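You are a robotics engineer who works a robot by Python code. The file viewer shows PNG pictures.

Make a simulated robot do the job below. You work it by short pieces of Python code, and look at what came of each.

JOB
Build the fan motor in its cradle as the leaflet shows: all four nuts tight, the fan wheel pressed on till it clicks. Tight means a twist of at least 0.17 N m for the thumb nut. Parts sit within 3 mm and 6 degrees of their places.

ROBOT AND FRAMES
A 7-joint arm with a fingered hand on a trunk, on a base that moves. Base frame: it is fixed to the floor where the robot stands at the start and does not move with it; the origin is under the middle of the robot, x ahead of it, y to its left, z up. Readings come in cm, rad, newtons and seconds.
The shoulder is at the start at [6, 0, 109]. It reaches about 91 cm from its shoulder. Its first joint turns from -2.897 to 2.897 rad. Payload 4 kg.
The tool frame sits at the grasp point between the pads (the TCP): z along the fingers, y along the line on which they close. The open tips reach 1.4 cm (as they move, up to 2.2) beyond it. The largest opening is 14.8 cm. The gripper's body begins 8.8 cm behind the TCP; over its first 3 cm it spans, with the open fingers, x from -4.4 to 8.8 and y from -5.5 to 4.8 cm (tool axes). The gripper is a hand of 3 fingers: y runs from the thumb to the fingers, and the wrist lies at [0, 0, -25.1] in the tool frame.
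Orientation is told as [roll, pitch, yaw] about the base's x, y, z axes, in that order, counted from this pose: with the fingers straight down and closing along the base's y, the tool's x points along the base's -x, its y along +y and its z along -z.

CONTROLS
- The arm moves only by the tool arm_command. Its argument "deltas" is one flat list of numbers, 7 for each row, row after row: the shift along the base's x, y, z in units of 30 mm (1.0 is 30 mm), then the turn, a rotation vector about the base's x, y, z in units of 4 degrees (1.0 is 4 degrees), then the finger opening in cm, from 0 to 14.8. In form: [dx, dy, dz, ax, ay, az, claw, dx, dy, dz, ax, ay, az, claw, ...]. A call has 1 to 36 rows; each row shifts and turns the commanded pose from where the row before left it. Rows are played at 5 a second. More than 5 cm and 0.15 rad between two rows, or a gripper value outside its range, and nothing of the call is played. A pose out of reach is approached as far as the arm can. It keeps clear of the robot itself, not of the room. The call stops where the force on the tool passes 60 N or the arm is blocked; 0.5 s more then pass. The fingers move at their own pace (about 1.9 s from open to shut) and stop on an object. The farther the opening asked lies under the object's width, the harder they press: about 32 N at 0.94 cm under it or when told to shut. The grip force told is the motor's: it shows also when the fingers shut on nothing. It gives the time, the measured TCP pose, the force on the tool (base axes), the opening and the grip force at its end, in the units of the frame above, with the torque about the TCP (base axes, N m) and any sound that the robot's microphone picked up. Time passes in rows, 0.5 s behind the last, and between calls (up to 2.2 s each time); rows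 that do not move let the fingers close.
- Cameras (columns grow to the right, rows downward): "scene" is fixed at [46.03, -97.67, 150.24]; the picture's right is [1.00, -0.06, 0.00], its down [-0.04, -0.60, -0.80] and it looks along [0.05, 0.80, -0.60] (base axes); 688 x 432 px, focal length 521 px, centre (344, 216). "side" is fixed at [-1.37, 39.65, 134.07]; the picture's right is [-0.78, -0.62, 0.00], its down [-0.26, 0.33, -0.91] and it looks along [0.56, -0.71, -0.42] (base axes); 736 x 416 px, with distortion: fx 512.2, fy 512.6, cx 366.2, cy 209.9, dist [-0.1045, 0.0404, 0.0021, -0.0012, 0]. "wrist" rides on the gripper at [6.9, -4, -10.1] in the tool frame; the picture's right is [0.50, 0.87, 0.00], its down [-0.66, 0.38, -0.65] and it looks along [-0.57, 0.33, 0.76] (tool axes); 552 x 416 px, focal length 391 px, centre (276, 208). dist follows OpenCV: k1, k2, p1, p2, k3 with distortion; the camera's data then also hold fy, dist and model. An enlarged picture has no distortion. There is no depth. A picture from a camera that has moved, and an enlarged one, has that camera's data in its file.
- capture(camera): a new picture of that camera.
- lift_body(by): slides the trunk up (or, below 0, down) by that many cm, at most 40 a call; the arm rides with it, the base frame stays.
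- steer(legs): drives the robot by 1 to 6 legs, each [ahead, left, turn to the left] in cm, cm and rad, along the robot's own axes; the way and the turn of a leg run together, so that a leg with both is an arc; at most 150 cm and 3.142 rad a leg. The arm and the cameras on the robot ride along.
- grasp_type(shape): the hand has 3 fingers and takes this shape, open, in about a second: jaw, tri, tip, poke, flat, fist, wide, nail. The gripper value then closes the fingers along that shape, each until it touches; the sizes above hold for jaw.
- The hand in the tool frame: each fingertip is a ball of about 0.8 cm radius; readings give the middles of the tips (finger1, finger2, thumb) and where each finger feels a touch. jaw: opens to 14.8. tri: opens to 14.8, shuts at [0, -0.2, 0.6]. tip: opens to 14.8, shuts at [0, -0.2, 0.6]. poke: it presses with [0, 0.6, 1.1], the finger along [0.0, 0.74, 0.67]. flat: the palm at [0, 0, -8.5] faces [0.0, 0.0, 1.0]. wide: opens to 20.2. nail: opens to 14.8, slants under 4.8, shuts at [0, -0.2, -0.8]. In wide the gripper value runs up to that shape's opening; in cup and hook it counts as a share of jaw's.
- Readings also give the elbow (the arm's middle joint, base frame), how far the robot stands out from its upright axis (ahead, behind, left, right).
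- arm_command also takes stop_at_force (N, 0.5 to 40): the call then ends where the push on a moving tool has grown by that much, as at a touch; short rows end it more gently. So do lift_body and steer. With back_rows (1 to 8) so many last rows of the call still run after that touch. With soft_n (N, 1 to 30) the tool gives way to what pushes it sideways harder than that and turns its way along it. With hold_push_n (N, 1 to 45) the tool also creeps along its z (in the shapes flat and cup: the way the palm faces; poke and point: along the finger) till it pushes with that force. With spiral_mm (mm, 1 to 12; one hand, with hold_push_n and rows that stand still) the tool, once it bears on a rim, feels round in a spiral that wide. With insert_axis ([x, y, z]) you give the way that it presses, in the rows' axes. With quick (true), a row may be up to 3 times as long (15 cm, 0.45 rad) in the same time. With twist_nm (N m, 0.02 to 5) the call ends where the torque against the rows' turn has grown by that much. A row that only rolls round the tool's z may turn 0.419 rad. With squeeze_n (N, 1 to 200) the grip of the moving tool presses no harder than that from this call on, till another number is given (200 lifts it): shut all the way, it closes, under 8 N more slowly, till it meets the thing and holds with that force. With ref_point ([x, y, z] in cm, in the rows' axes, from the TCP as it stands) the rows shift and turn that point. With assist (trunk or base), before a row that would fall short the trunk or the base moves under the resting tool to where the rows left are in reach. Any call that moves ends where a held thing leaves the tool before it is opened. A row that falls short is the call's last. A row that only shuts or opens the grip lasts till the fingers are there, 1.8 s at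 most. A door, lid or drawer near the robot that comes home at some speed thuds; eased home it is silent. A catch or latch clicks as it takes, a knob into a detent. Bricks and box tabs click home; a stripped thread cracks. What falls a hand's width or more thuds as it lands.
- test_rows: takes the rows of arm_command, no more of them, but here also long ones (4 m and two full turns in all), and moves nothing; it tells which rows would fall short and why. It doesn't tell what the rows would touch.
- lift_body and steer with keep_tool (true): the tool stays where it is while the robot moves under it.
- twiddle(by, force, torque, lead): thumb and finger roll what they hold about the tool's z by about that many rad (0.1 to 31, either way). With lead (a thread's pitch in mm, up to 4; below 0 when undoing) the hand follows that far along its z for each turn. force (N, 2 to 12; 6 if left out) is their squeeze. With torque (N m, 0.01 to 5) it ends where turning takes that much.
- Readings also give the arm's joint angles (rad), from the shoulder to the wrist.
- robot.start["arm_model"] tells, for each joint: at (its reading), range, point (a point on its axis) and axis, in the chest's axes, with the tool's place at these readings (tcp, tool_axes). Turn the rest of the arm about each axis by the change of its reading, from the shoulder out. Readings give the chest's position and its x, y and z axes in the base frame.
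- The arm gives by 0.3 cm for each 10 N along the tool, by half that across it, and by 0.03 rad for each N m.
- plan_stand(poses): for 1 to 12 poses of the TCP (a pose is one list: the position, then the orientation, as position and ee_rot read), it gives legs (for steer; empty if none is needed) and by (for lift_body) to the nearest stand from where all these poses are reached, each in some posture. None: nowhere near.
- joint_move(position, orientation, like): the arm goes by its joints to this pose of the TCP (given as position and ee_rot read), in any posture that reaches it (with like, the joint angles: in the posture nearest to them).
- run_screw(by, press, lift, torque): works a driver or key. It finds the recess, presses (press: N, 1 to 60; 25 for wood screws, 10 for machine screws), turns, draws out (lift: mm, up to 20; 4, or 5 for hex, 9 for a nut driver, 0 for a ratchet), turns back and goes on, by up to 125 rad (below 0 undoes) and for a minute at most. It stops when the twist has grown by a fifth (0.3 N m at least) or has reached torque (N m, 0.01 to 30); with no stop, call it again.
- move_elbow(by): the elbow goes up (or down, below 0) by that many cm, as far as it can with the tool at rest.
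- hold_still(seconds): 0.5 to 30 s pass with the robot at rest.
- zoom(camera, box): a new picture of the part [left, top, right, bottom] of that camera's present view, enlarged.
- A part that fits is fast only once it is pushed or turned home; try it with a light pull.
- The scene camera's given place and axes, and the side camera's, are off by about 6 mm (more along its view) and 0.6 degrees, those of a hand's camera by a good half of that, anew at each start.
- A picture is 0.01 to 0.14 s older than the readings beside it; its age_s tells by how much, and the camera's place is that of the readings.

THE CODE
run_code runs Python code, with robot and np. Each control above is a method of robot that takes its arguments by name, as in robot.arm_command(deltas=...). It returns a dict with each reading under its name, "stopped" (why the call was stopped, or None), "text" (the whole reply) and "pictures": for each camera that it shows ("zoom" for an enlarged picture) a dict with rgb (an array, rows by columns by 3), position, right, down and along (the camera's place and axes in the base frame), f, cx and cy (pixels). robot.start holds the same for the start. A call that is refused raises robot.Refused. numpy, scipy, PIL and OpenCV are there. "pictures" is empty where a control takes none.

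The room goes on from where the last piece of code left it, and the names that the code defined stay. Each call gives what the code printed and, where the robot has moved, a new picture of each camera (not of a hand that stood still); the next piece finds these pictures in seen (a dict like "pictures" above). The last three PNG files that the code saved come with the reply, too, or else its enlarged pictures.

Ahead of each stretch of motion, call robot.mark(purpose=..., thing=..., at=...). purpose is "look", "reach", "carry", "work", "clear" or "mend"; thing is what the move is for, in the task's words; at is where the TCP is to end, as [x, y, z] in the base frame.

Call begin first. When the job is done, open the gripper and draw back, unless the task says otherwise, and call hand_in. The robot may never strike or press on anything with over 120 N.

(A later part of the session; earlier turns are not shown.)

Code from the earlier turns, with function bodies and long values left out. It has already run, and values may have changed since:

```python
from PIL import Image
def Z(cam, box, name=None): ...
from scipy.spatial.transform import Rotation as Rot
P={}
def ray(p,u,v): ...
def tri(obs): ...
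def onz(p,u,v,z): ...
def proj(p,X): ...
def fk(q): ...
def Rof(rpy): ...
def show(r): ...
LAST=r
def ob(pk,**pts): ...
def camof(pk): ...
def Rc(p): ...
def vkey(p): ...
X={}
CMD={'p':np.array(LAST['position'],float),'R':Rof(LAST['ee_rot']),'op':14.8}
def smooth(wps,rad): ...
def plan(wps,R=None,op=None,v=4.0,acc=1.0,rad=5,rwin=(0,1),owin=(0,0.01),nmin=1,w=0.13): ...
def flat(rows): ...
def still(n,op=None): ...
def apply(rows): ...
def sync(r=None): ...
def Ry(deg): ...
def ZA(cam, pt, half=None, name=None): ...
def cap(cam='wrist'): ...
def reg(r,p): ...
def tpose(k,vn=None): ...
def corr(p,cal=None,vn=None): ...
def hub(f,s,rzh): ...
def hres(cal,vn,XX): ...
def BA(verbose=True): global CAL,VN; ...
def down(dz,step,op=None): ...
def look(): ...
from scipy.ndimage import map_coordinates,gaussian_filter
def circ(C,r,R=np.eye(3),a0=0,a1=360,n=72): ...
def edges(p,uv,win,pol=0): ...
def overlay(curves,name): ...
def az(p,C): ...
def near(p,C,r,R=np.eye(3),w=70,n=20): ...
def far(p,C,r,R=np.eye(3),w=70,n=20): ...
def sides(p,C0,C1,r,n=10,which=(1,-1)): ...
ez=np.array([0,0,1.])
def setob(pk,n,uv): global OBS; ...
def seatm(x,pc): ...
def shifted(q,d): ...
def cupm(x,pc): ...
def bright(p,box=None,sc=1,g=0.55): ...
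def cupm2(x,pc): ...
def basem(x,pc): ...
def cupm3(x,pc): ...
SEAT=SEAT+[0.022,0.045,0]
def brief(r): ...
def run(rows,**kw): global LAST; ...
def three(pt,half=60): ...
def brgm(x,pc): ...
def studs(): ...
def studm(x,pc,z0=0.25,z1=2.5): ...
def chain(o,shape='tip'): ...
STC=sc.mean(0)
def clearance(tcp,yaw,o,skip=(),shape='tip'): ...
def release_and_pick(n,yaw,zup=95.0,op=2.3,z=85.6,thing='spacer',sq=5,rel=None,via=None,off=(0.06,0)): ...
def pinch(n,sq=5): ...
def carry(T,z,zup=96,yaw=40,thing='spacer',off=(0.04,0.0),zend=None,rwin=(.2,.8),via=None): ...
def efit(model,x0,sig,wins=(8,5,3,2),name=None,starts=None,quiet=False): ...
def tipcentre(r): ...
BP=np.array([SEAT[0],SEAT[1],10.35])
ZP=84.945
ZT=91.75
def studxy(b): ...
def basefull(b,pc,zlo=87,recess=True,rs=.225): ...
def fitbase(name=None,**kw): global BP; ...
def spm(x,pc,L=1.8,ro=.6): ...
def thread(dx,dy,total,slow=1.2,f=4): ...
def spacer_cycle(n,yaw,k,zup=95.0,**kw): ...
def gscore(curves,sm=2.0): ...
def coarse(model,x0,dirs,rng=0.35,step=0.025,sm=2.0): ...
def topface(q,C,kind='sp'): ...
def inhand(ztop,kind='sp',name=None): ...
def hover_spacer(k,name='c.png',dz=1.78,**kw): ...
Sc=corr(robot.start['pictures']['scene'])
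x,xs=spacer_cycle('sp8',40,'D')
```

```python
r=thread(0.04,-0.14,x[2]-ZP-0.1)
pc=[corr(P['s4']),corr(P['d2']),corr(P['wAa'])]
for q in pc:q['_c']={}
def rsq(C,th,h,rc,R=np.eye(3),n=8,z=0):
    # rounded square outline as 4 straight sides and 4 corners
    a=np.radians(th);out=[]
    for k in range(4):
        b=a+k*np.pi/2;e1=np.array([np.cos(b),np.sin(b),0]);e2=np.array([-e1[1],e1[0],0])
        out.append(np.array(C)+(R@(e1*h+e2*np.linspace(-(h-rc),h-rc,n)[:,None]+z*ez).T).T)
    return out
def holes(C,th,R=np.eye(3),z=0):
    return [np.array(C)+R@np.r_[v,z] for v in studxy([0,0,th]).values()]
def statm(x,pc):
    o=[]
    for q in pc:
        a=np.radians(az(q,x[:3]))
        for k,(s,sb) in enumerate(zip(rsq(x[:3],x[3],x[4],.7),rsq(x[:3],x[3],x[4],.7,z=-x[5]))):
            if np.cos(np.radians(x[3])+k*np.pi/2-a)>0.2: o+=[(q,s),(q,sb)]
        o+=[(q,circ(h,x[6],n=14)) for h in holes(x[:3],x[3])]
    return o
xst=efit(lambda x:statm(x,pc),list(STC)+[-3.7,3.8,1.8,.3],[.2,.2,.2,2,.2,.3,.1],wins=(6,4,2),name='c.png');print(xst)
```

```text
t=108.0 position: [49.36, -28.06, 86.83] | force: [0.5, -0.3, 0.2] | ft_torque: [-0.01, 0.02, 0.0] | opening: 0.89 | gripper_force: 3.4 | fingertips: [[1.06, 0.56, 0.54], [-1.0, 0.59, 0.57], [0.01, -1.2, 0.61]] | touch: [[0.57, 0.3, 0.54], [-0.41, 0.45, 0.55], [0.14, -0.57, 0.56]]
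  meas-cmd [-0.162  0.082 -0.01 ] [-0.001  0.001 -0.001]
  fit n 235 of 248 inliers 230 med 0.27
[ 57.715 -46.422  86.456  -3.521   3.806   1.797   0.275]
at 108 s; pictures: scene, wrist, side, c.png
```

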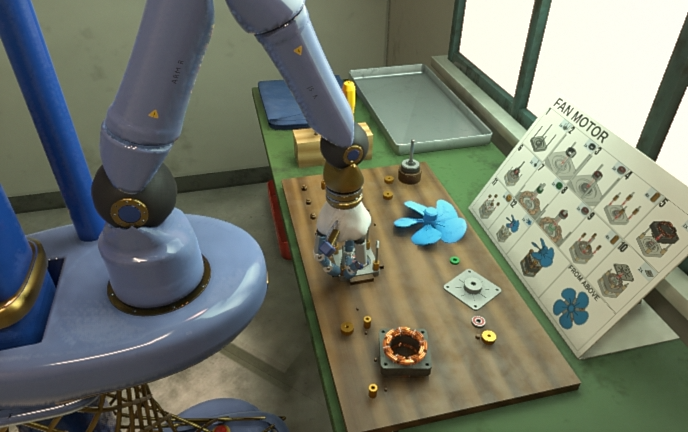

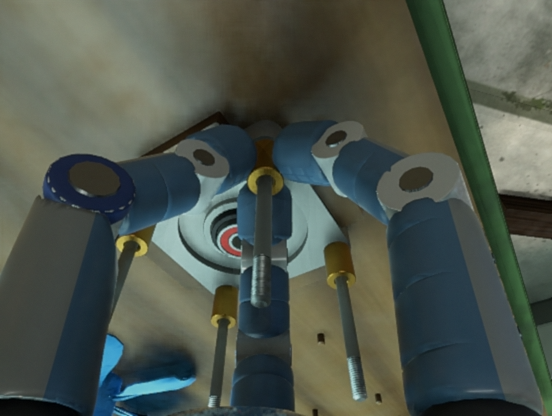

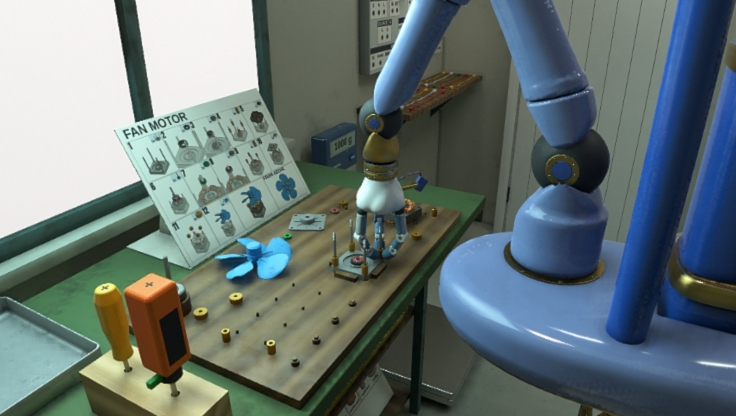

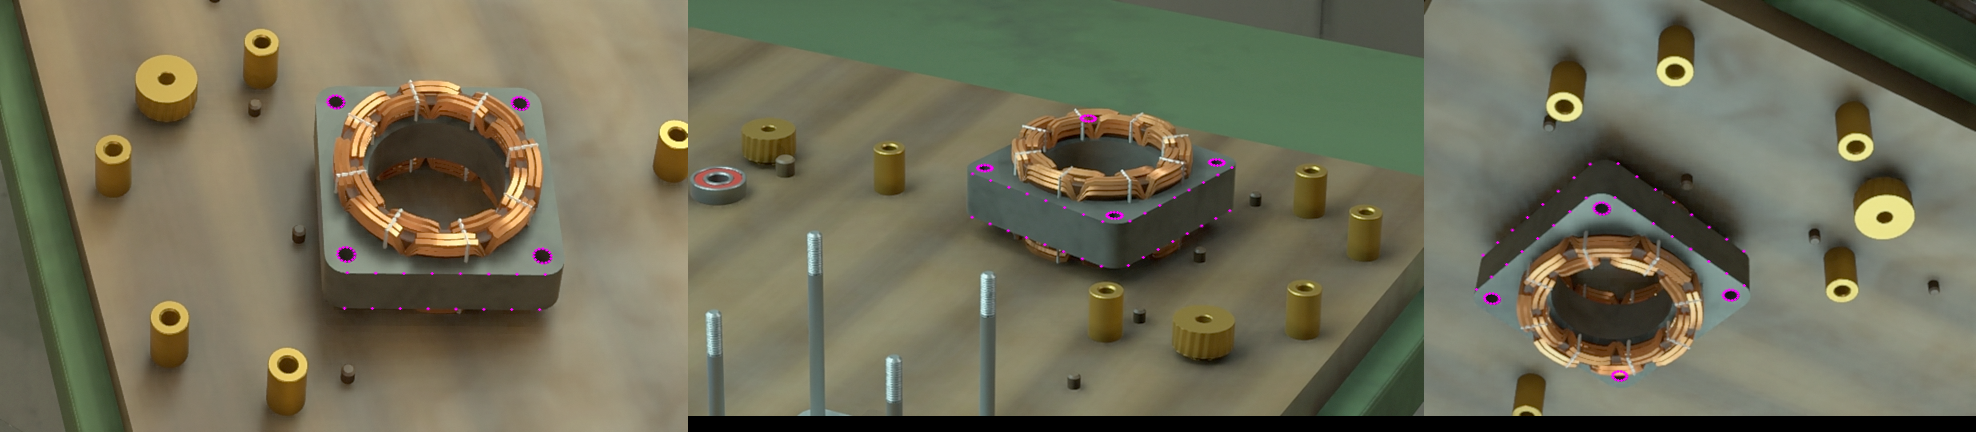

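```python
p0=CMD['p'].copy()
robot.mark(purpose='clear',thing='spacer',at=[p0[0],p0[1],95])
r=run([[0,0,0,0,0,0,2.3]])
ys=45+xst[3];G=xst[:2]+0.648*np.array([np.cos(np.radians(270+ys)),np.sin(np.radians(270+ys))]);print(ys,G)
robot.mark(purpose='reach',thing='stator',at=[G[0],G[1],86.25])
t=G+[0.13,-0.05]
r=run(plan([[p0[0],p0[1],96],[t[0],t[1],95],[t[0],t[1],86.3]],R=Ry(ys),op=10.5,v=3.0,acc=.6,rad=[2.2,4],owin=(.25,.5)))
tp,R=look();print(tp[:2]-G,tp)
ZA('scene',tp,80,'a.png');ZA('side',tp,None,'b.png');
```

```text
t=109.2 position: [49.37, -28.05, 86.81] | force: [0.1, 1.0, 0.2] | mean force: [0.39, -0.02, -0.03] | ft_torque: [-0.01, 0.01, 0.01] | opening: 2.16 | gripper_force: 0.1 | fingertips: [[1.71, 0.98, 0.55], [-1.7, 0.97, 0.55], [0.03, -1.88, 0.68]]
  meas-cmd [-0.152  0.092 -0.03 ] [-0.001  0.001 -0.001]
41.47884567901612 [ 58.144 -46.907]
t=113.0 position: [58.03, -46.89, 86.29] | force: [0.1, 0.0, -0.5] | ft_torque: [0.02, 0.0, 0.01] | opening: 10.29 | gripper_force: 0.1 | fingertips: [[5.2, 3.05, 0.59], [-5.33, 2.99, 0.55], [-0.15, -6.04, 0.57]]
  meas-cmd [-0.244  0.067 -0.01 ] [ 0.003 -0.002  0.001]
[-0.029  0.091] [ 58.115 -46.816  86.327]
at 113 s; pictures: scene, wrist, side, a.png, b.png
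```

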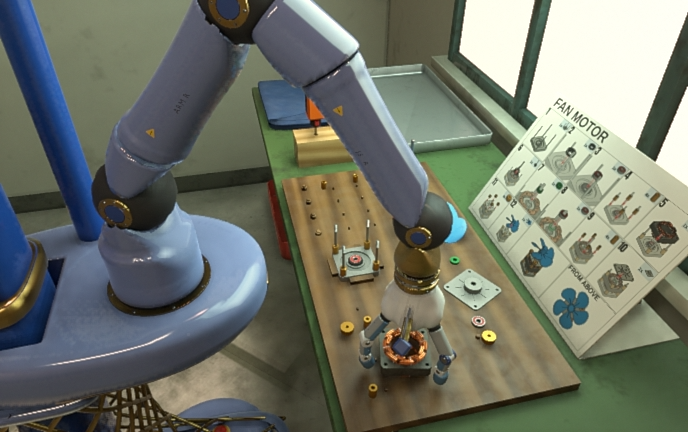

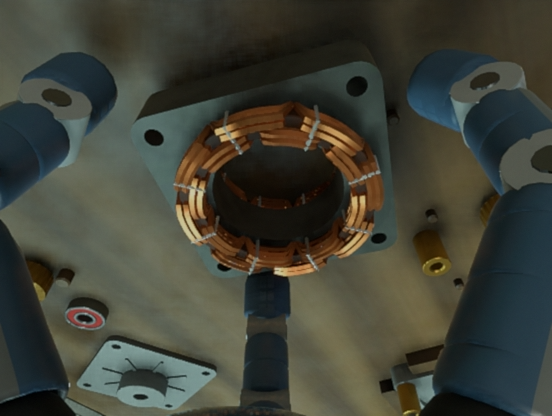

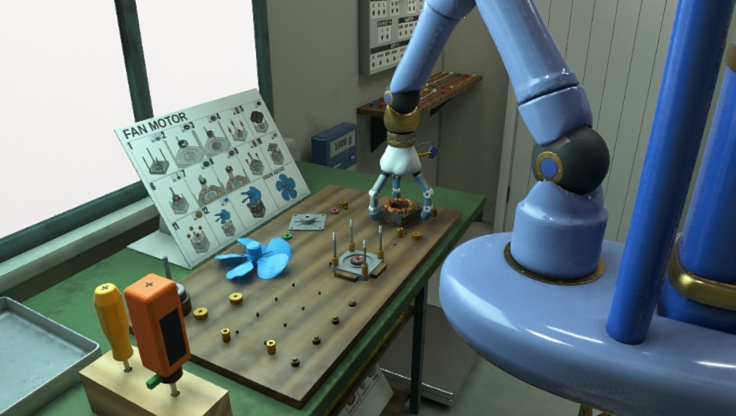

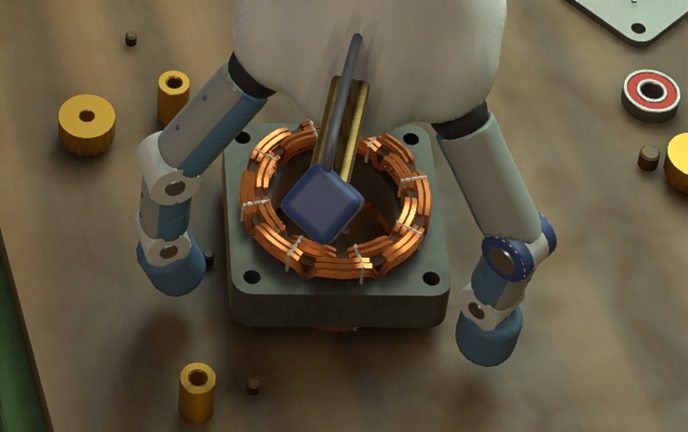

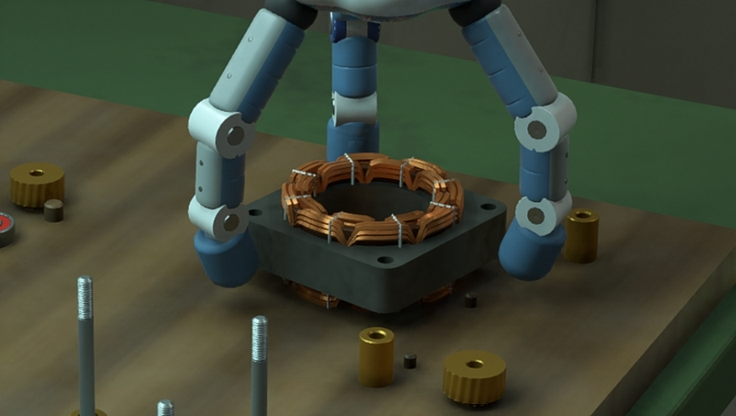

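```python
r=run([[0,-0.03/3,-0.3/3,0,0,0,10.0]]+still(4,6.5),squeeze_n=20)
robot.mark(purpose='carry',thing='stator',at=[52.2,-24.9,88.2])
if 8<r['opening']<9.3:
    r=run(plan([CMD['p']+[0,0,2.5]],v=1,acc=.4))
tp,R=look();print(tp);fitbase('a.png');ZA('side',tp,None,'b.png');
```

```text
t=114.7 position: [58.11, -46.84, 85.93] | force: [-0.4, 0.7, 0.2] | mean force: [-0.57, 0.28, -0.13] | ft_torque: [-0.02, -0.01, 0.0] | opening: 8.22 | gripper_force: 20.0 | fingertips: [[4.12, 2.38, 0.65], [-4.13, 2.53, 0.57], [0.03, -5.1, 0.57]] | touch: [[3.67, 1.91, 0.65], [-3.82, 2.26, 0.56], [-0.14, -4.6, 0.58]]
  meas-cmd [-0.164  0.147 -0.07 ] [ 0.002 -0.005 -0.001]
t=116.0 position: [58.14, -46.97, 88.62] | force: [-1.2, 0.7, -5.3] | ft_torque: [-0.01, -0.02, 0.02] | opening: 8.22 | gripper_force: 19.9 | fingertips: [[4.02, 2.22, 0.58], [-4.13, 2.53, 0.57], [0.03, -5.1, 0.57]] | touch: [[3.5, 1.85, 0.56], [-3.96, 2.11, 0.59], [-0.24, -4.63, 0.53]]
  meas-cmd [-0.134  0.017  0.12 ] [ 0.    -0.004 -0.001]
[ 58.185 -46.993  88.659]
  fit n 390 of 400 inliers 373 med 0.23
base [ 51.757 -24.531  10.525]
at 116 s; pictures: scene, wrist, side, a.png, b.png
```

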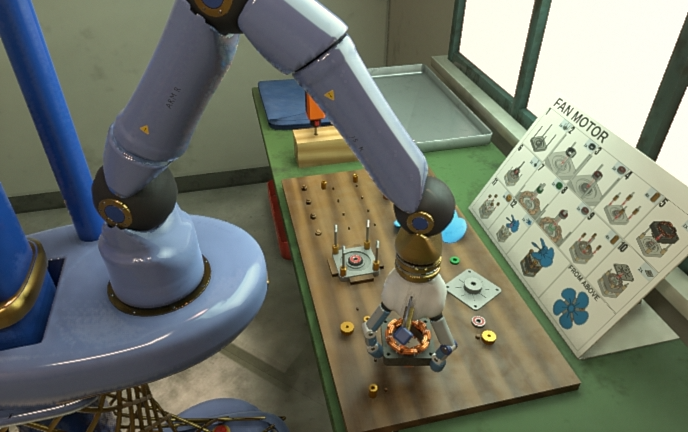

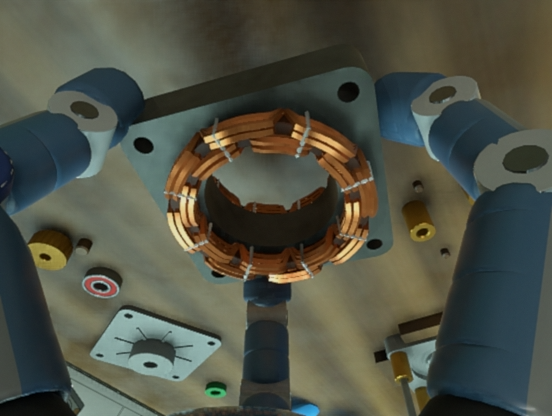

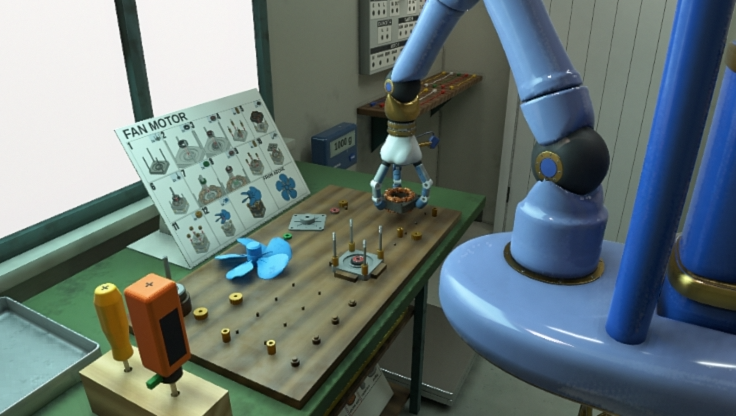

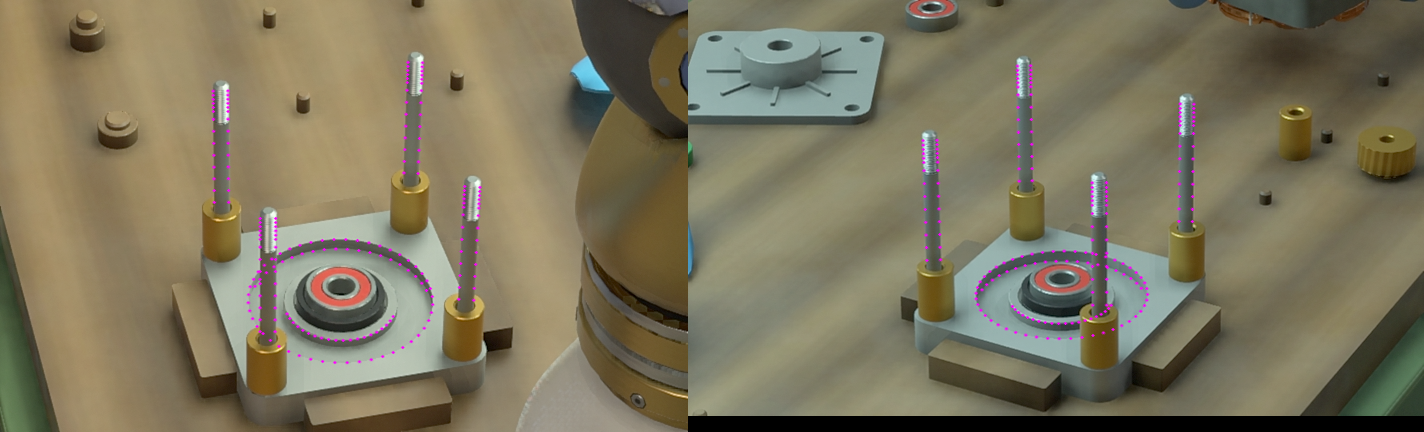

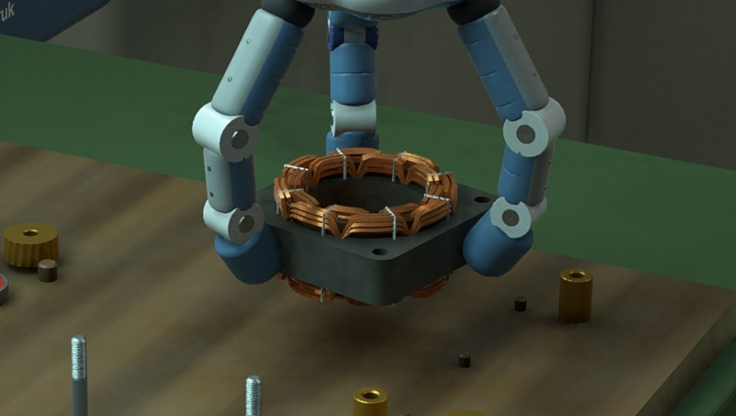

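```python
def plate(x,pc,h=3.805,th=1.8,rh=.275,wsh=True,hmask=None):
    # x: top centre, yaw deg, tilt x, tilt y, wrist shift
    Rr=Rot.from_rotvec([x[4],x[5],0]).as_matrix();o=[]
    for i,q in enumerate(pc):
        if i==0 and wsh: q=shifted(q,x[6:9])
        a=np.radians(az(q,x[:3]))
        for k,(s,sb) in enumerate(zip(rsq(x[:3],x[3],h,.7,Rr,n=12),rsq(x[:3],x[3],h,.7,Rr,n=12,z=-th))):
            c=np.cos(np.radians(x[3])+k*np.pi/2-a)
            if c>0.25: o+=[(q,s),(q,sb)]
            elif i==0 and c>-0.5: o+=[(q,s)]
        hs=holes(x[:3],x[3],Rr);far_=np.argmax([np.linalg.norm(hh-q['position']) for hh in hs])
        o+=[(q,circ(hh,rh,Rr,n=14)) for j,hh in enumerate(hs) if j!=far_ or hmask]
    return o
def views(pt,hw=150,hs=None,hd=None):
    look();pc=[corr(ZA('wrist',pt,hw)),corr(ZA('scene',pt,hs)),corr(ZA('side',pt,hd))]
    for q in pc:q['_c']={}
    return pc
c0=np.r_[xst[:2],xst[2]+2.6];pc=views(c0-[0,0,.3],170)
x=efit(lambda x:plate(x,pc),list(c0)+[xst[3],0,0,0,0,0],[.3]*3+[3,.05,.05]+[.15]*3,wins=(12,8,5,3,2),name='c.png',starts=[[a,b,0] for a in(-.1,.1) for b in(-.1,.1)]);print(x)
tp,R=look();tpc=tp+x[6:9];print(tp,'stator in tool',R.T@(x[:3]-tp))
```

```text
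Traceback (most recent call last):
  File "code58", line 20, in <module>
    x=efit(lambda x:plate(x,pc),list(c0)+[xst[3],0,0,0,0,0],[.3]*3+[3,.05,.05]+[.15]*3,wins=(12,8,5,3,2),name='c.png',starts=[[a,b,0] for a in(-.1,.1) for b in(-.1,.1)]);print(x)
  File "code48", line 12, in efit
    s=least_squares(res,x,loss='cauchy',f_scale=max(0.7,win/4),x_scale=np.minimum(sig,0.1),max_nfev=15);x=s.x
  File "code48", line 11, in res
    return np.concatenate([((proj(p,c)-e)*n).sum(1)[ok] for (p,c),(e,n,ok) in zip(model(x),E)]+[(x-x0)/sig])
                             ~~~~~~~~~^~
ValueError: operands could not be broadcast together with shapes (12,2) (14,2)
at 116 s; pictures: 250_zoom.png, 251_zoom.png, 252_zoom.png
```

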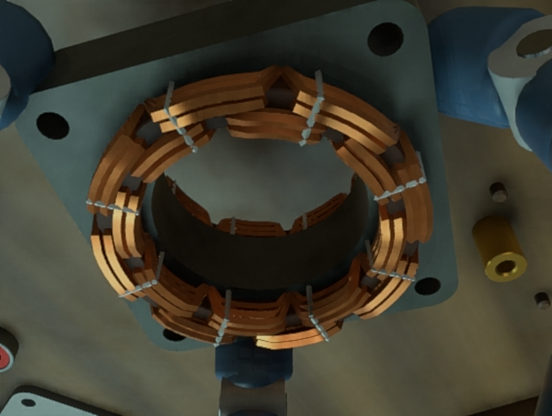

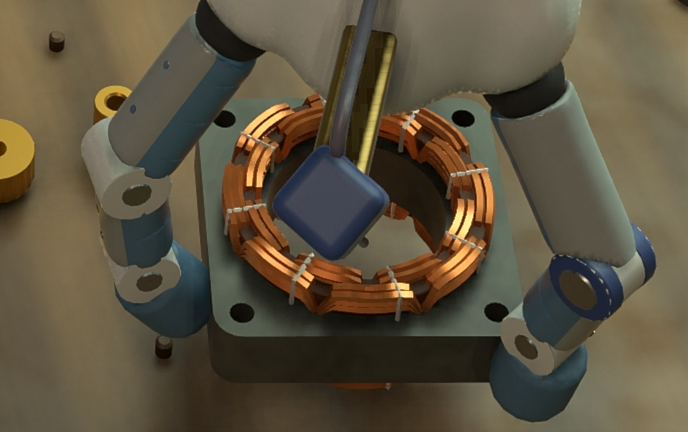

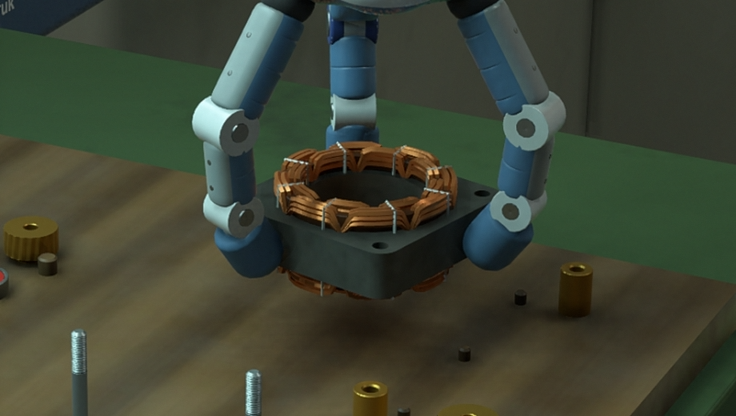

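```python
def plate(x,pc,ref,h=3.805,th=1.8,rh=.275,allh=False):
    Rr=Rot.from_rotvec([x[4],x[5],0]).as_matrix();o=[]
    for i,q0 in enumerate(pc):
        q=shifted(q0,x[6:9]) if i==0 else q0
        a=np.radians(az(q0,ref[:3]))
        for k,(s,sb) in enumerate(zip(rsq(x[:3],x[3],h,.7,Rr,n=12),rsq(x[:3],x[3],h,.7,Rr,n=12,z=-th))):
            c=np.cos(np.radians(ref[3])+k*np.pi/2-a)
            if c>0.3: o+=[(q,s),(q,sb)]
            elif allh or(i==0 and c>-0.5): o+=[(q,s)]
        hs=holes(x[:3],x[3],Rr);far_=np.argmax([np.linalg.norm(hh-q0['position']) for hh in holes(ref[:3],ref[3])])
        o+=[(q,circ(hh,rh,Rr,n=14)) for j,hh in enumerate(hs) if j!=far_ or allh]
    return o
def fitplate(pc,ref,name='c.png',**kw):
    ref=np.array(ref,float)
    return efit(lambda x:plate(x,pc,ref,**kw),list(ref)+[0,0,0,0,0],[.3]*3+[3,.05,.05]+[.15]*3,wins=(12,8,5,3,2),name=name,starts=[[0,0,0]]+[[a,b,0] for a in(-.15,.15) for b in(-.15,.15)])
x=fitplate(pc,np.r_[c0,xst[3]+1]);print(x)
tp,R=look();print(tp,'stator in tool',R.T@(x[:3]-tp),R.T@(x[:3]-tp-x[6:9]))
```

```text
fit n 223 of 246 inliers 209 med 0.26
[ 57.942 -46.622  89.042  -2.898  -0.002  -0.     -0.079  -0.038   0.005]
[ 58.185 -46.993  88.659] stator in tool [-0.064  0.437 -0.384] [-0.148  0.413 -0.379]
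at 116 s; pictures: c.png
```

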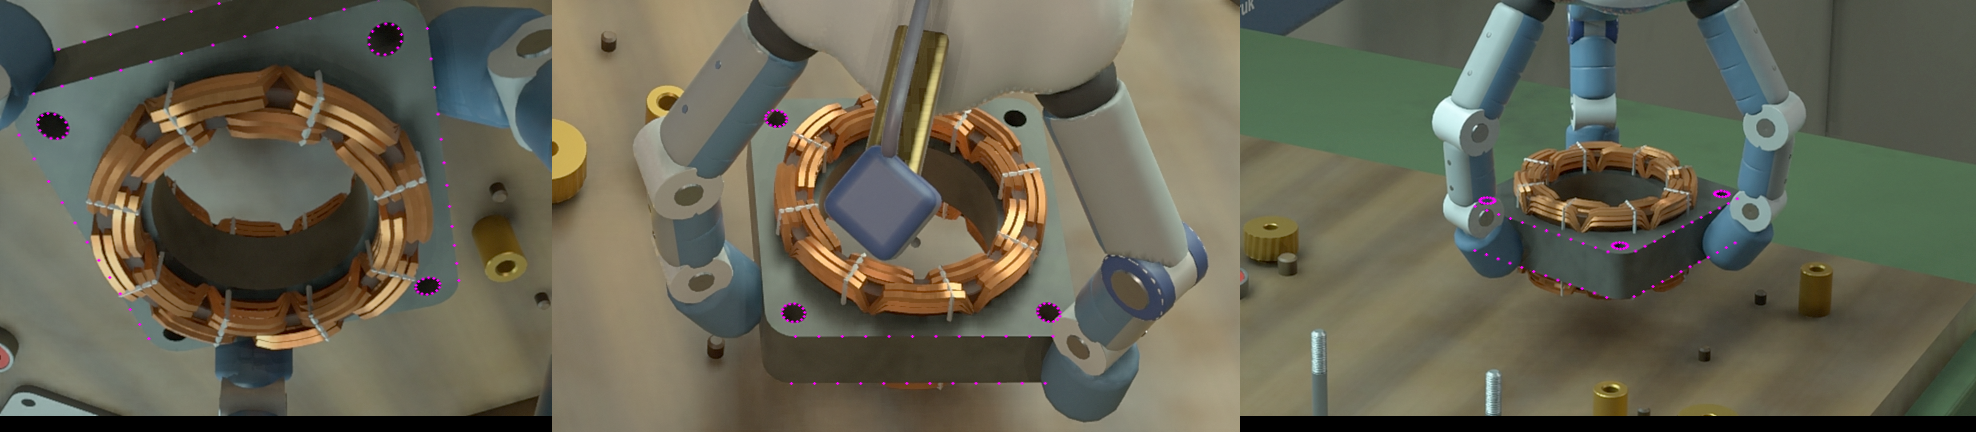

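```python
dth=BP[2]-x[3];Rz=Rot.from_euler('z',dth,degrees=True).as_matrix();rel=Rz@(x[:3]-tp-0.5*x[6:9])
tg=np.array([BP[0],BP[1],94.05])-rel-[-0.12,0.03,-0.03];print(tg,dth)
p0=CMD['p'].copy()
r=run(plan([[p0[0],p0[1],96.5],[tg[0],tg[1],96.8],tg],R=Rz@CMD['R'],v=2.5,acc=.45,rad=[4,2]))
ref=np.array([BP[0],BP[1],94.0,BP[2]]);pc=views(ref[:3]-[0,0,1.5],190)
x=fitplate(pc,ref);print(x,'off',x[:2]-BP[:2],x[3]-BP[2])
```

```text
[ 52.164 -24.893  93.699] 13.42302192178871
t=120.1 position: [52.01, -24.94, 93.69] | force: [-0.5, -0.5, -5.2] | ft_torque: [-0.04, -0.03, 0.01] | opening: 8.16 | gripper_force: 19.7 | fingertips: [[3.9, 2.32, 0.63], [-4.13, 2.53, 0.57], [0.03, -5.1, 0.57]] | touch: [[3.51, 1.93, 0.63], [-3.93, 2.07, 0.57], [-0.23, -4.74, 0.55]]
  meas-cmd [-0.154 -0.047 -0.009] [ 0.     0.006 -0.003]
  fit n 219 of 246 inliers 205 med 0.28
[ 51.879 -24.516  94.091  10.584  -0.002   0.009   0.072   0.065   0.077] off [0.122 0.014] 0.059331502541573045
at 120 s; pictures: scene, wrist, side, c.png
```

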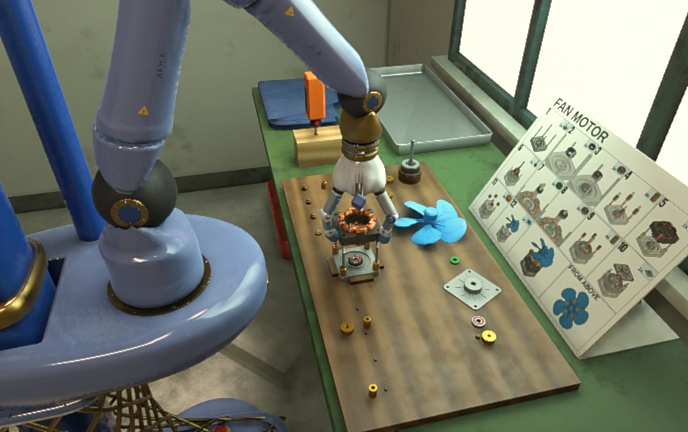

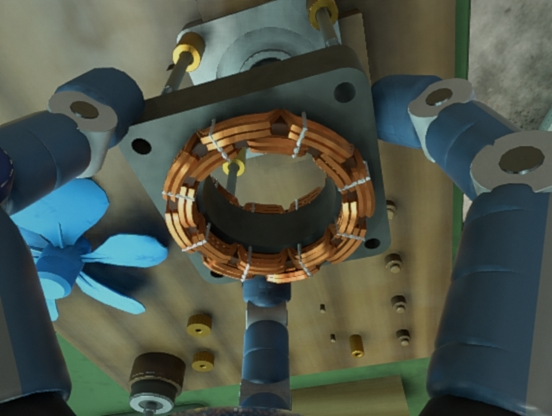

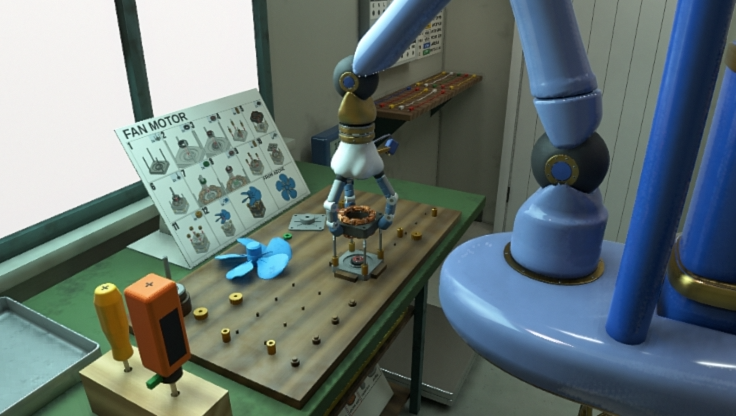

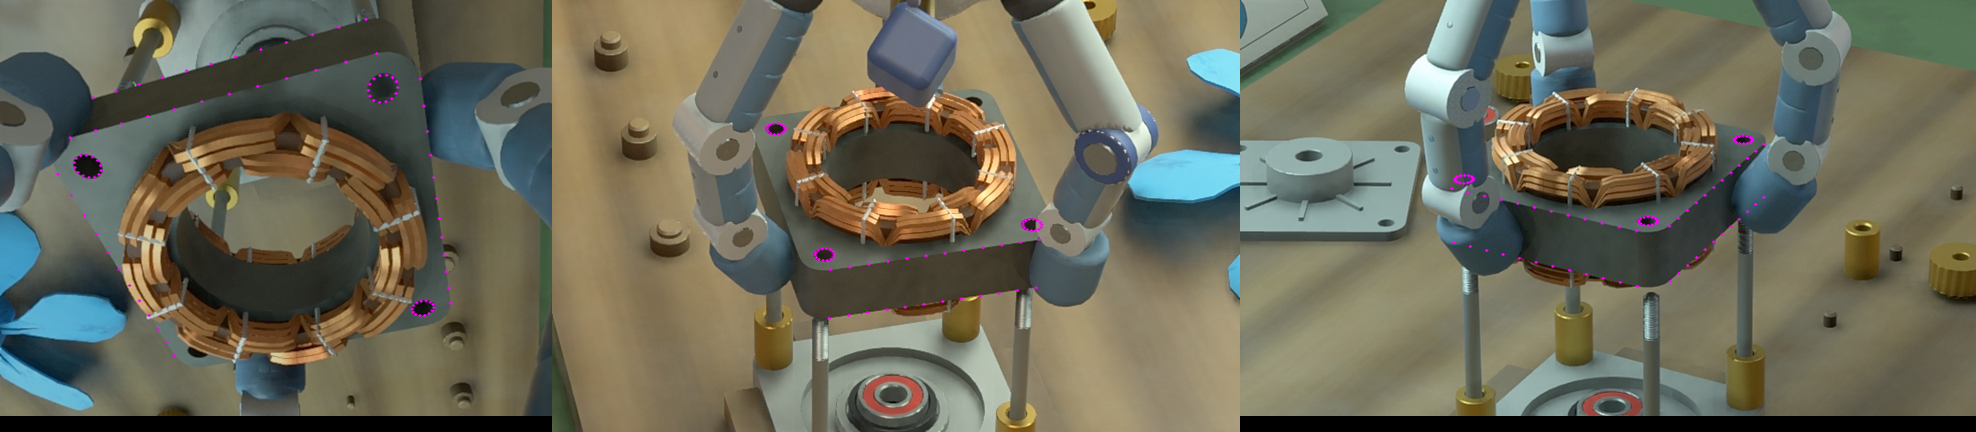

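```python
op=CMD['op']
r=run([[-0.09/3,-0.03/3,-0.05/3,0,0,0,op]]+down(0.15,.15)+down(1.2,.15)+down(3.6,.4)+down(.9,.12),stop_at_force=6)
tp,R=look();print(tp)
ref=np.array([BP[0],BP[1],tp[2]+.38,BP[2]]);pc=views(ref[:3]-[0,0,.8],190)
x=fitplate(pc,ref);print(x,'off',x[:2]-BP[:2],x[3]-BP[2])
```

```text
t=126.3 position: [51.86, -24.91, 88.24] | force: [-0.7, -0.5, -4.2] | ft_torque: [-0.04, -0.08, -0.12] | opening: 7.47 | gripper_force: 19.4 | fingertips: [[3.57, 2.0, 0.52], [-3.91, 2.34, 0.53], [0.0, -4.78, 0.64]] | touch: [[3.41, 1.91, 0.49], [-3.77, 2.18, 0.45], [-0.1, -4.56, 0.66]] | stopped in row 27: the force on the tool changed by as much as was asked; the commanded pose now lies on the row's line, as far along as the tool got
  meas-cmd [-0.214  0.013  0.441] [ 0.001  0.004 -0.006]
[ 51.87  -24.909  88.156]
  fit n 214 of 258 inliers 192 med 0.26
[ 51.861 -24.494  88.547  11.681   0.003   0.002   0.066   0.029   0.098] off [0.104 0.037] 1.1555500930567142
at 126 s; pictures: scene, wrist, side, c.png
```

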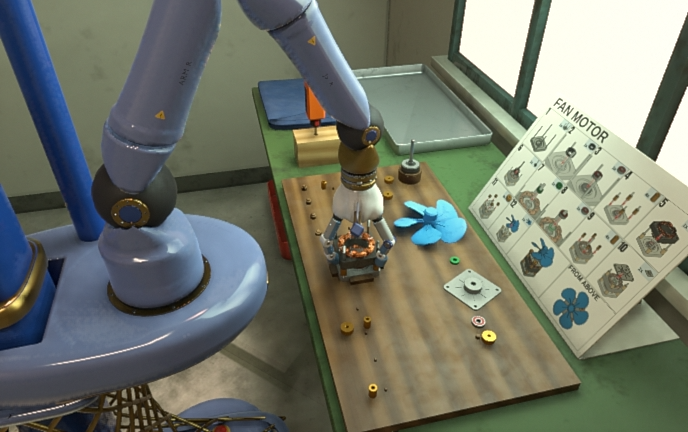

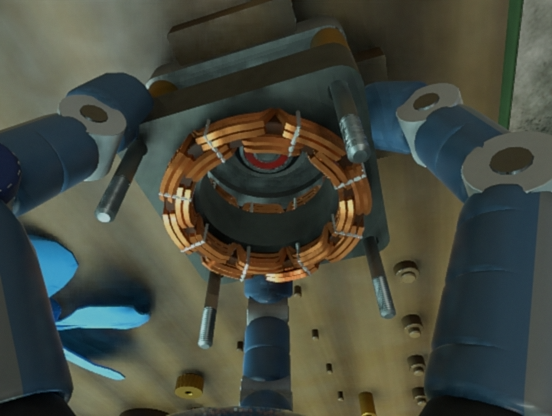

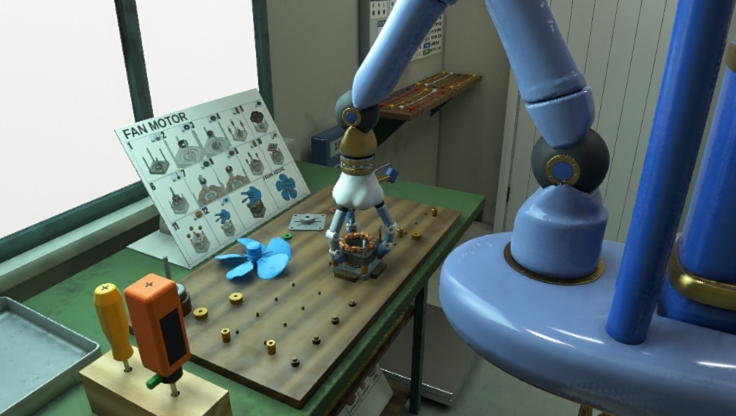

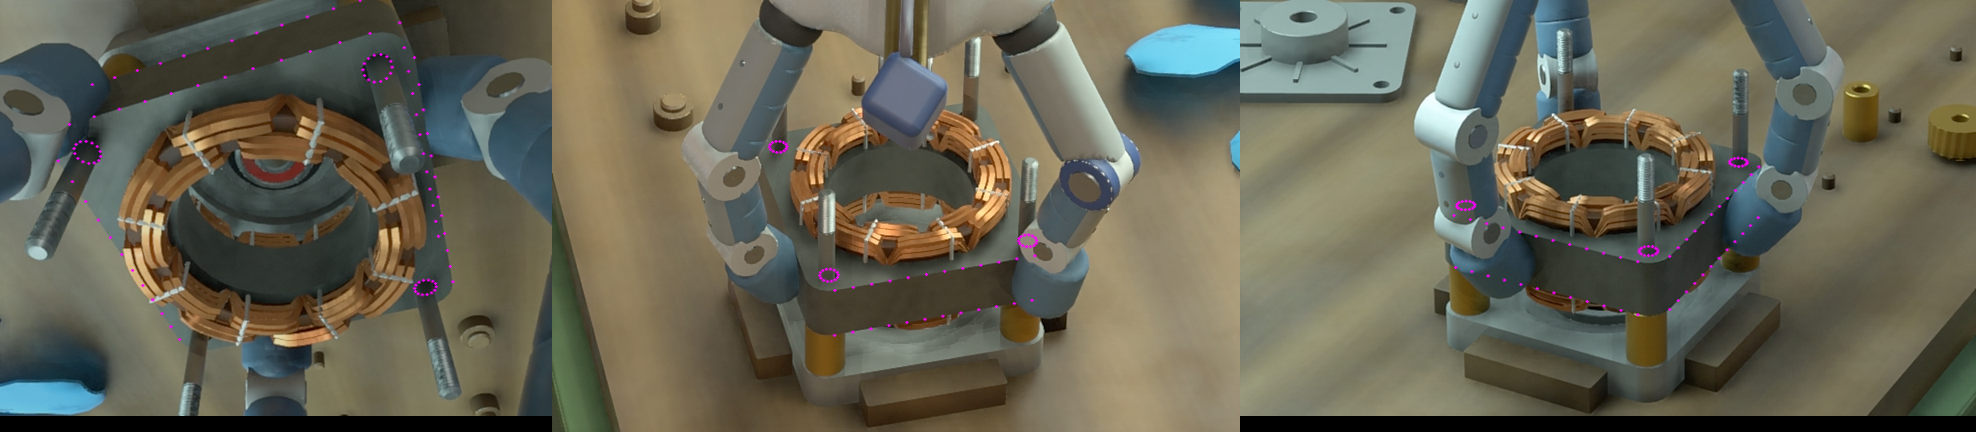

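```python
RT=X['rotor'].copy()
pc=[corr(P['s2']),corr(P['hBd']),corr(P['wBc']),corr(P['wCb']),corr(P['d3'])]
for q in pc:q['_c']={}
q=pc[0]
def zon(q,u,v,xy):  # height on a vertical axis
    o,d=ray(q,u,v);t=np.linalg.lstsq(np.stack([d,-ez],1),np.r_[xy,0]-o,rcond=None)[0];return t[1]
print('body top',zon(q,273,172,RT[:2]),'collar top',zon(q,275,157,RT[:2]),'holder top',zon(q,269,207,RT[:2]),'holder bottom',zon(q,266,256,RT[:2]))
def rotm(x,pc):
    Rr=Rot.from_rotvec([x[3],x[4],0]).as_matrix();T=np.array(x[:3]);n=Rr[:,2];o=[]
    for i,q in enumerate(pc):
        if i in(0,): o+=[(q,circ(T-x[5]*n,x[6],Rr)),near(q,T-x[7]*n,x[8],Rr,80),(q,circ(T,.3,Rr,n=16))]
        if i in(2,3): o+=[near(q,T-x[5]*n,x[6],Rr,120,40)]
        if i in(0,1,4): o+=sides(q,T-.3*n,T-(5 if i==0 else 3)*n,.4,14)
        if i in(1,4): o+=[(q,circ(T,.3,Rr,n=16))]
        if i==2: o+=sides(q,T-2.5*n,T-5*n,.4,14)
    return o
x=efit(lambda x:rotm(x,pc),list(RT)+[0,0,6.3,2.1,5.55,.6],[.2]*3+[.03]*2+[.3]*4,wins=(8,5,3,2));print(x)
overlay([c for c in rotm(x,pc) if c[0] is pc[0] or c[0] is pc[1] or c[0] is pc[2]],'c.png')
Z('side',[165,150,225,205],'a.png');
```

```text
body top 87.8320161711426 collar top 88.50725169660528 holder top 86.24101246917945 holder bottom 83.98077282381054
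  fit n 270 of 332 inliers 210 med 0.4
[66.686  5.255 93.937 -0.003  0.008  6.156  2.007  5.423  0.632]
at 126 s; pictures: c.png, a.png
```

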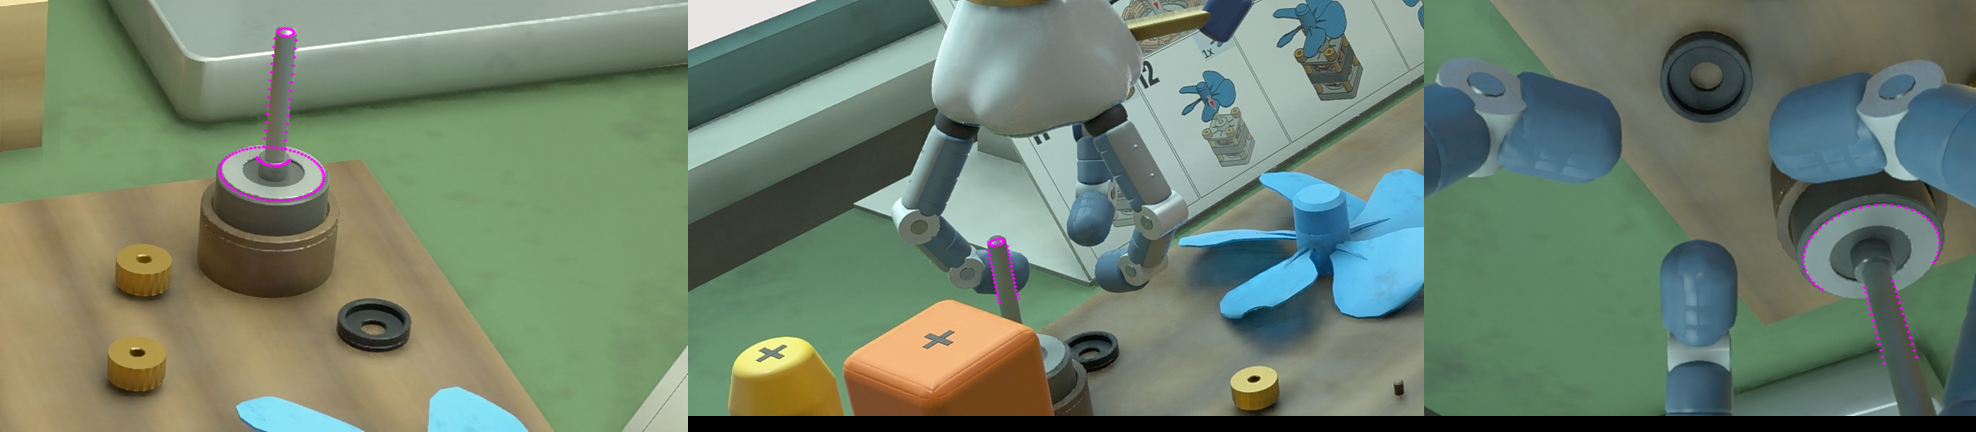

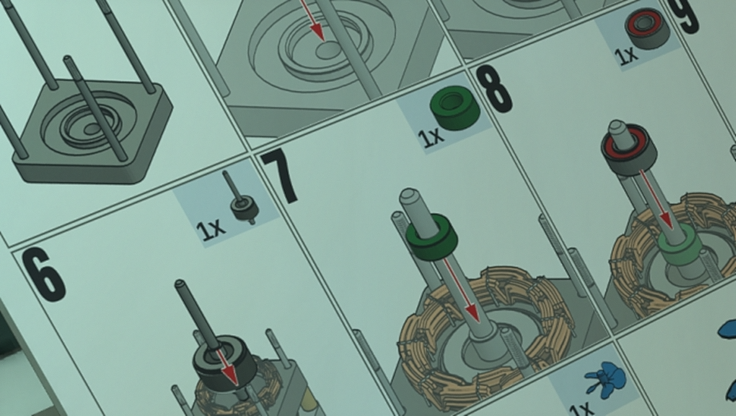

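```python
RT=x[:3].copy();X['rot']=RT+[-0.02,0,0]
p0=CMD['p'].copy()
robot.mark(purpose='clear',thing='stator',at=[p0[0],p0[1],97])
r=run([[0,0,0,0,0,0,10.3]])
robot.mark(purpose='reach',thing='rotor',at=[RT[0],RT[1],92.4])
t=X['rot'][:2]+[0.1,-0.06]
rows=plan([[p0[0],p0[1],98],[t[0],t[1],98.5],[t[0],t[1],92.45]],R=Ry(40),op=2.2,v=3.5,acc=.7,rad=[3,2.5],owin=(.22,.4),rwin=(.25,.8))
r=run(rows);tp,R=look();print(tp-X['rot'])
fitbase('a.png',zlo=89.6,recess=False);ZA('wrist',tp,90,'b.png');
```

```text
t=127.8 position: [51.86, -24.9, 88.21] | force: [0.1, -0.1, 0.1] | mean force: [-0.41, -0.08, -0.52] | ft_torque: [0.03, -0.02, 0.01] | opening: 10.27 | gripper_force: 0.0 | fingertips: [[5.16, 2.99, 0.6], [-5.13, 3.01, 0.52], [-0.04, -6.01, 0.62]]
  meas-cmd [-0.214  0.023 -0.03 ] [ 0.002  0.005 -0.004]
t=131.9 position: [66.62, 5.23, 92.2] | force: [-0.1, -0.7, -0.4] | ft_torque: [0.0, -0.01, 0.01] | opening: 2.09 | gripper_force: 0.0 | fingertips: [[1.56, 0.93, 0.62], [-1.55, 0.9, 0.63], [0.01, -1.94, 0.62]]
  meas-cmd [-0.146  0.035 -0.25 ] [-0.006  0.002  0.001]
[-0.005 -0.047 -1.706]
  fit n 214 of 224 inliers 201 med 0.31
base [ 51.83  -24.509  10.392]
at 132 s; pictures: scene, wrist, side, a.png, b.png
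```

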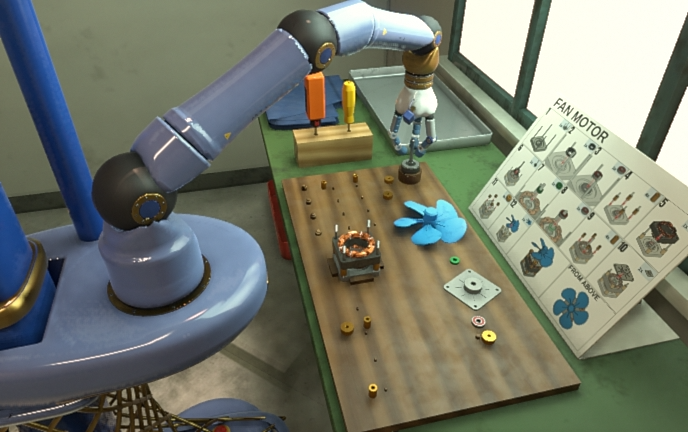

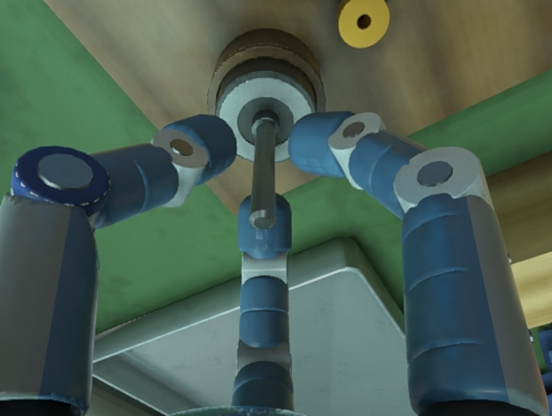

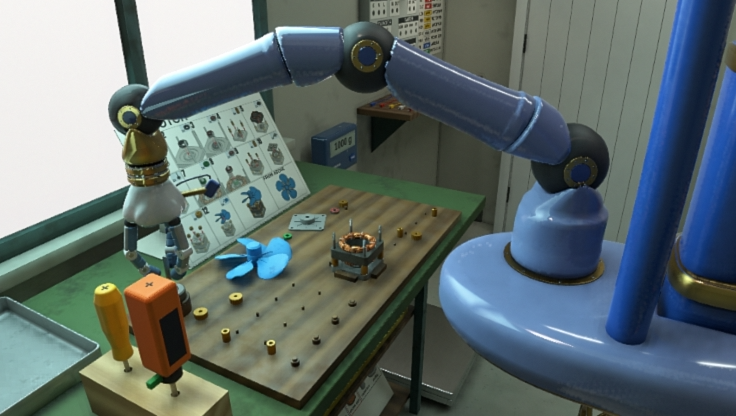

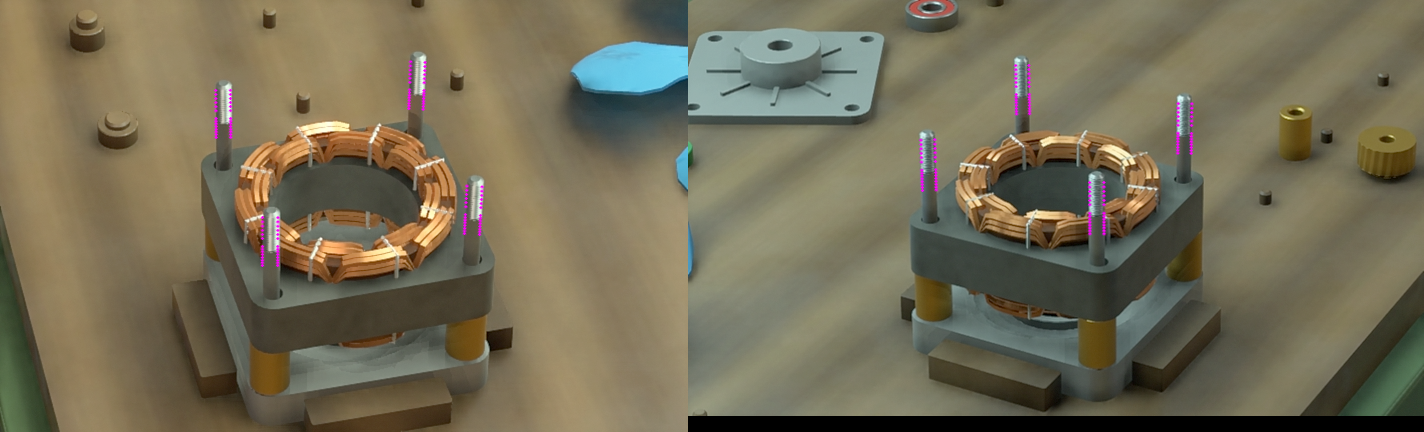

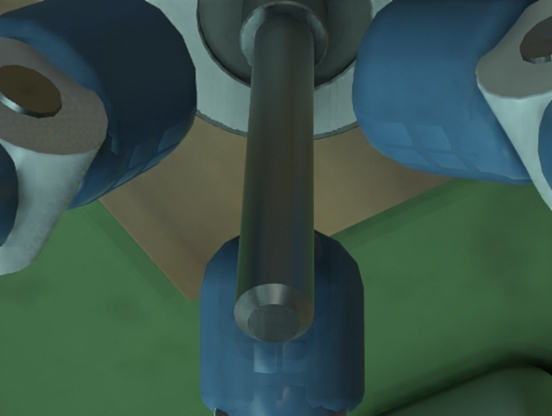

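```python
pc=[corr(ZA(c,[SEAT[0],SEAT[1],88.3],None)) for c in('scene','side')]
for q in pc:q['_c']={}
ref=np.r_[BP[:2],88.55,BP[2]]
xs_=efit(lambda x:[c for c in plate(np.r_[x,0,0,0,0,0],pc,ref)],ref,[.1,.1,.1,2],wins=(4,3,2));print('stator',xs_)
print('bore',efit(lambda x:[far(q,[xs_[0],xs_[1],x[1]],x[0],w=60) for q in pc]+[far(q,[xs_[0],xs_[1],x[1]-1.8],x[0],w=35) for q in pc[:1]],[2.3,88.55],[.2,.01],wins=(5,3,2),name='a.png'))
r=run(still(3,0.0),squeeze_n=12)
robot.mark(purpose='carry',thing='rotor',at=[BP[0],BP[1],93.2])
p0=CMD['p'].copy();tg=BP[:2]+[0.1,-0.03]
rows=plan([p0+[0,0,6.5],[59,-9.5,102.5],[tg[0],tg[1],103],[tg[0],tg[1],97.0]],v=2.6,acc=.45,rad=[2.5,6,2])
print(len(rows),robot.test_rows(deltas=flat(rows))['text'][:200])
if 0.2<r['opening']<1.0: r=run(rows)
tp,R=look();pc=views(tp-[0,0,5.2],120);Image.fromarray(np.hstack([pc[0]['rgb'],pc[1]['rgb'][:416],pc[2]['rgb']])).save('c.png')
```

```text
fit n 176 of 180 inliers 166 med 0.25
stator [ 51.845 -24.505  88.538  11.487]
  fit n 49 of 60 inliers 44 med 0.21
bore [ 2.251 88.552]
t=133.5 position: [66.61, 5.25, 92.17] | force: [-0.9, -1.1, 0.4] | mean force: [-0.21, 0.24, -0.09] | ft_torque: [0.0, -0.02, 0.01] | opening: 0.3 | gripper_force: 8.0 | fingertips: [[0.85, 0.41, 0.59], [-0.87, 0.48, 0.56], [0.0, -0.93, 0.55]] | touch: [[0.28, 0.24, 0.54], [-0.43, 0.24, 0.55], [-0.15, -0.46, 0.67]]
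  meas-cmd [-0.156  0.055 -0.28 ] [-0.006  0.002  0.001]
23 every row is in reach
fingertips at the last pose, as now bent (base frame): [[50.9, -24.7, 96.3], [52.1, -23.5, 96.3], [52.3, -25.2, 96.3]]
t=138.4 position: [51.82, -24.58, 96.8] | force: [0.5, 0.2, -1.6] | ft_torque: [0.03, -0.01, 0.0] | opening: 0.34 | gripper_force: 12.7 | fingertips: [[0.71, 0.4, 0.58], [-0.87, 0.48, 0.56], [-0.03, -0.94, 0.51]] | touch: [[0.19, 0.12, 0.62], [-0.48, 0.24, 0.58], [-0.09, -0.46, 0.48]]
  meas-cmd [-0.11  -0.041 -0.2  ] [-0.006  0.002  0.001]
at 138 s; pictures: scene, wrist, side, a.png, c.png
```

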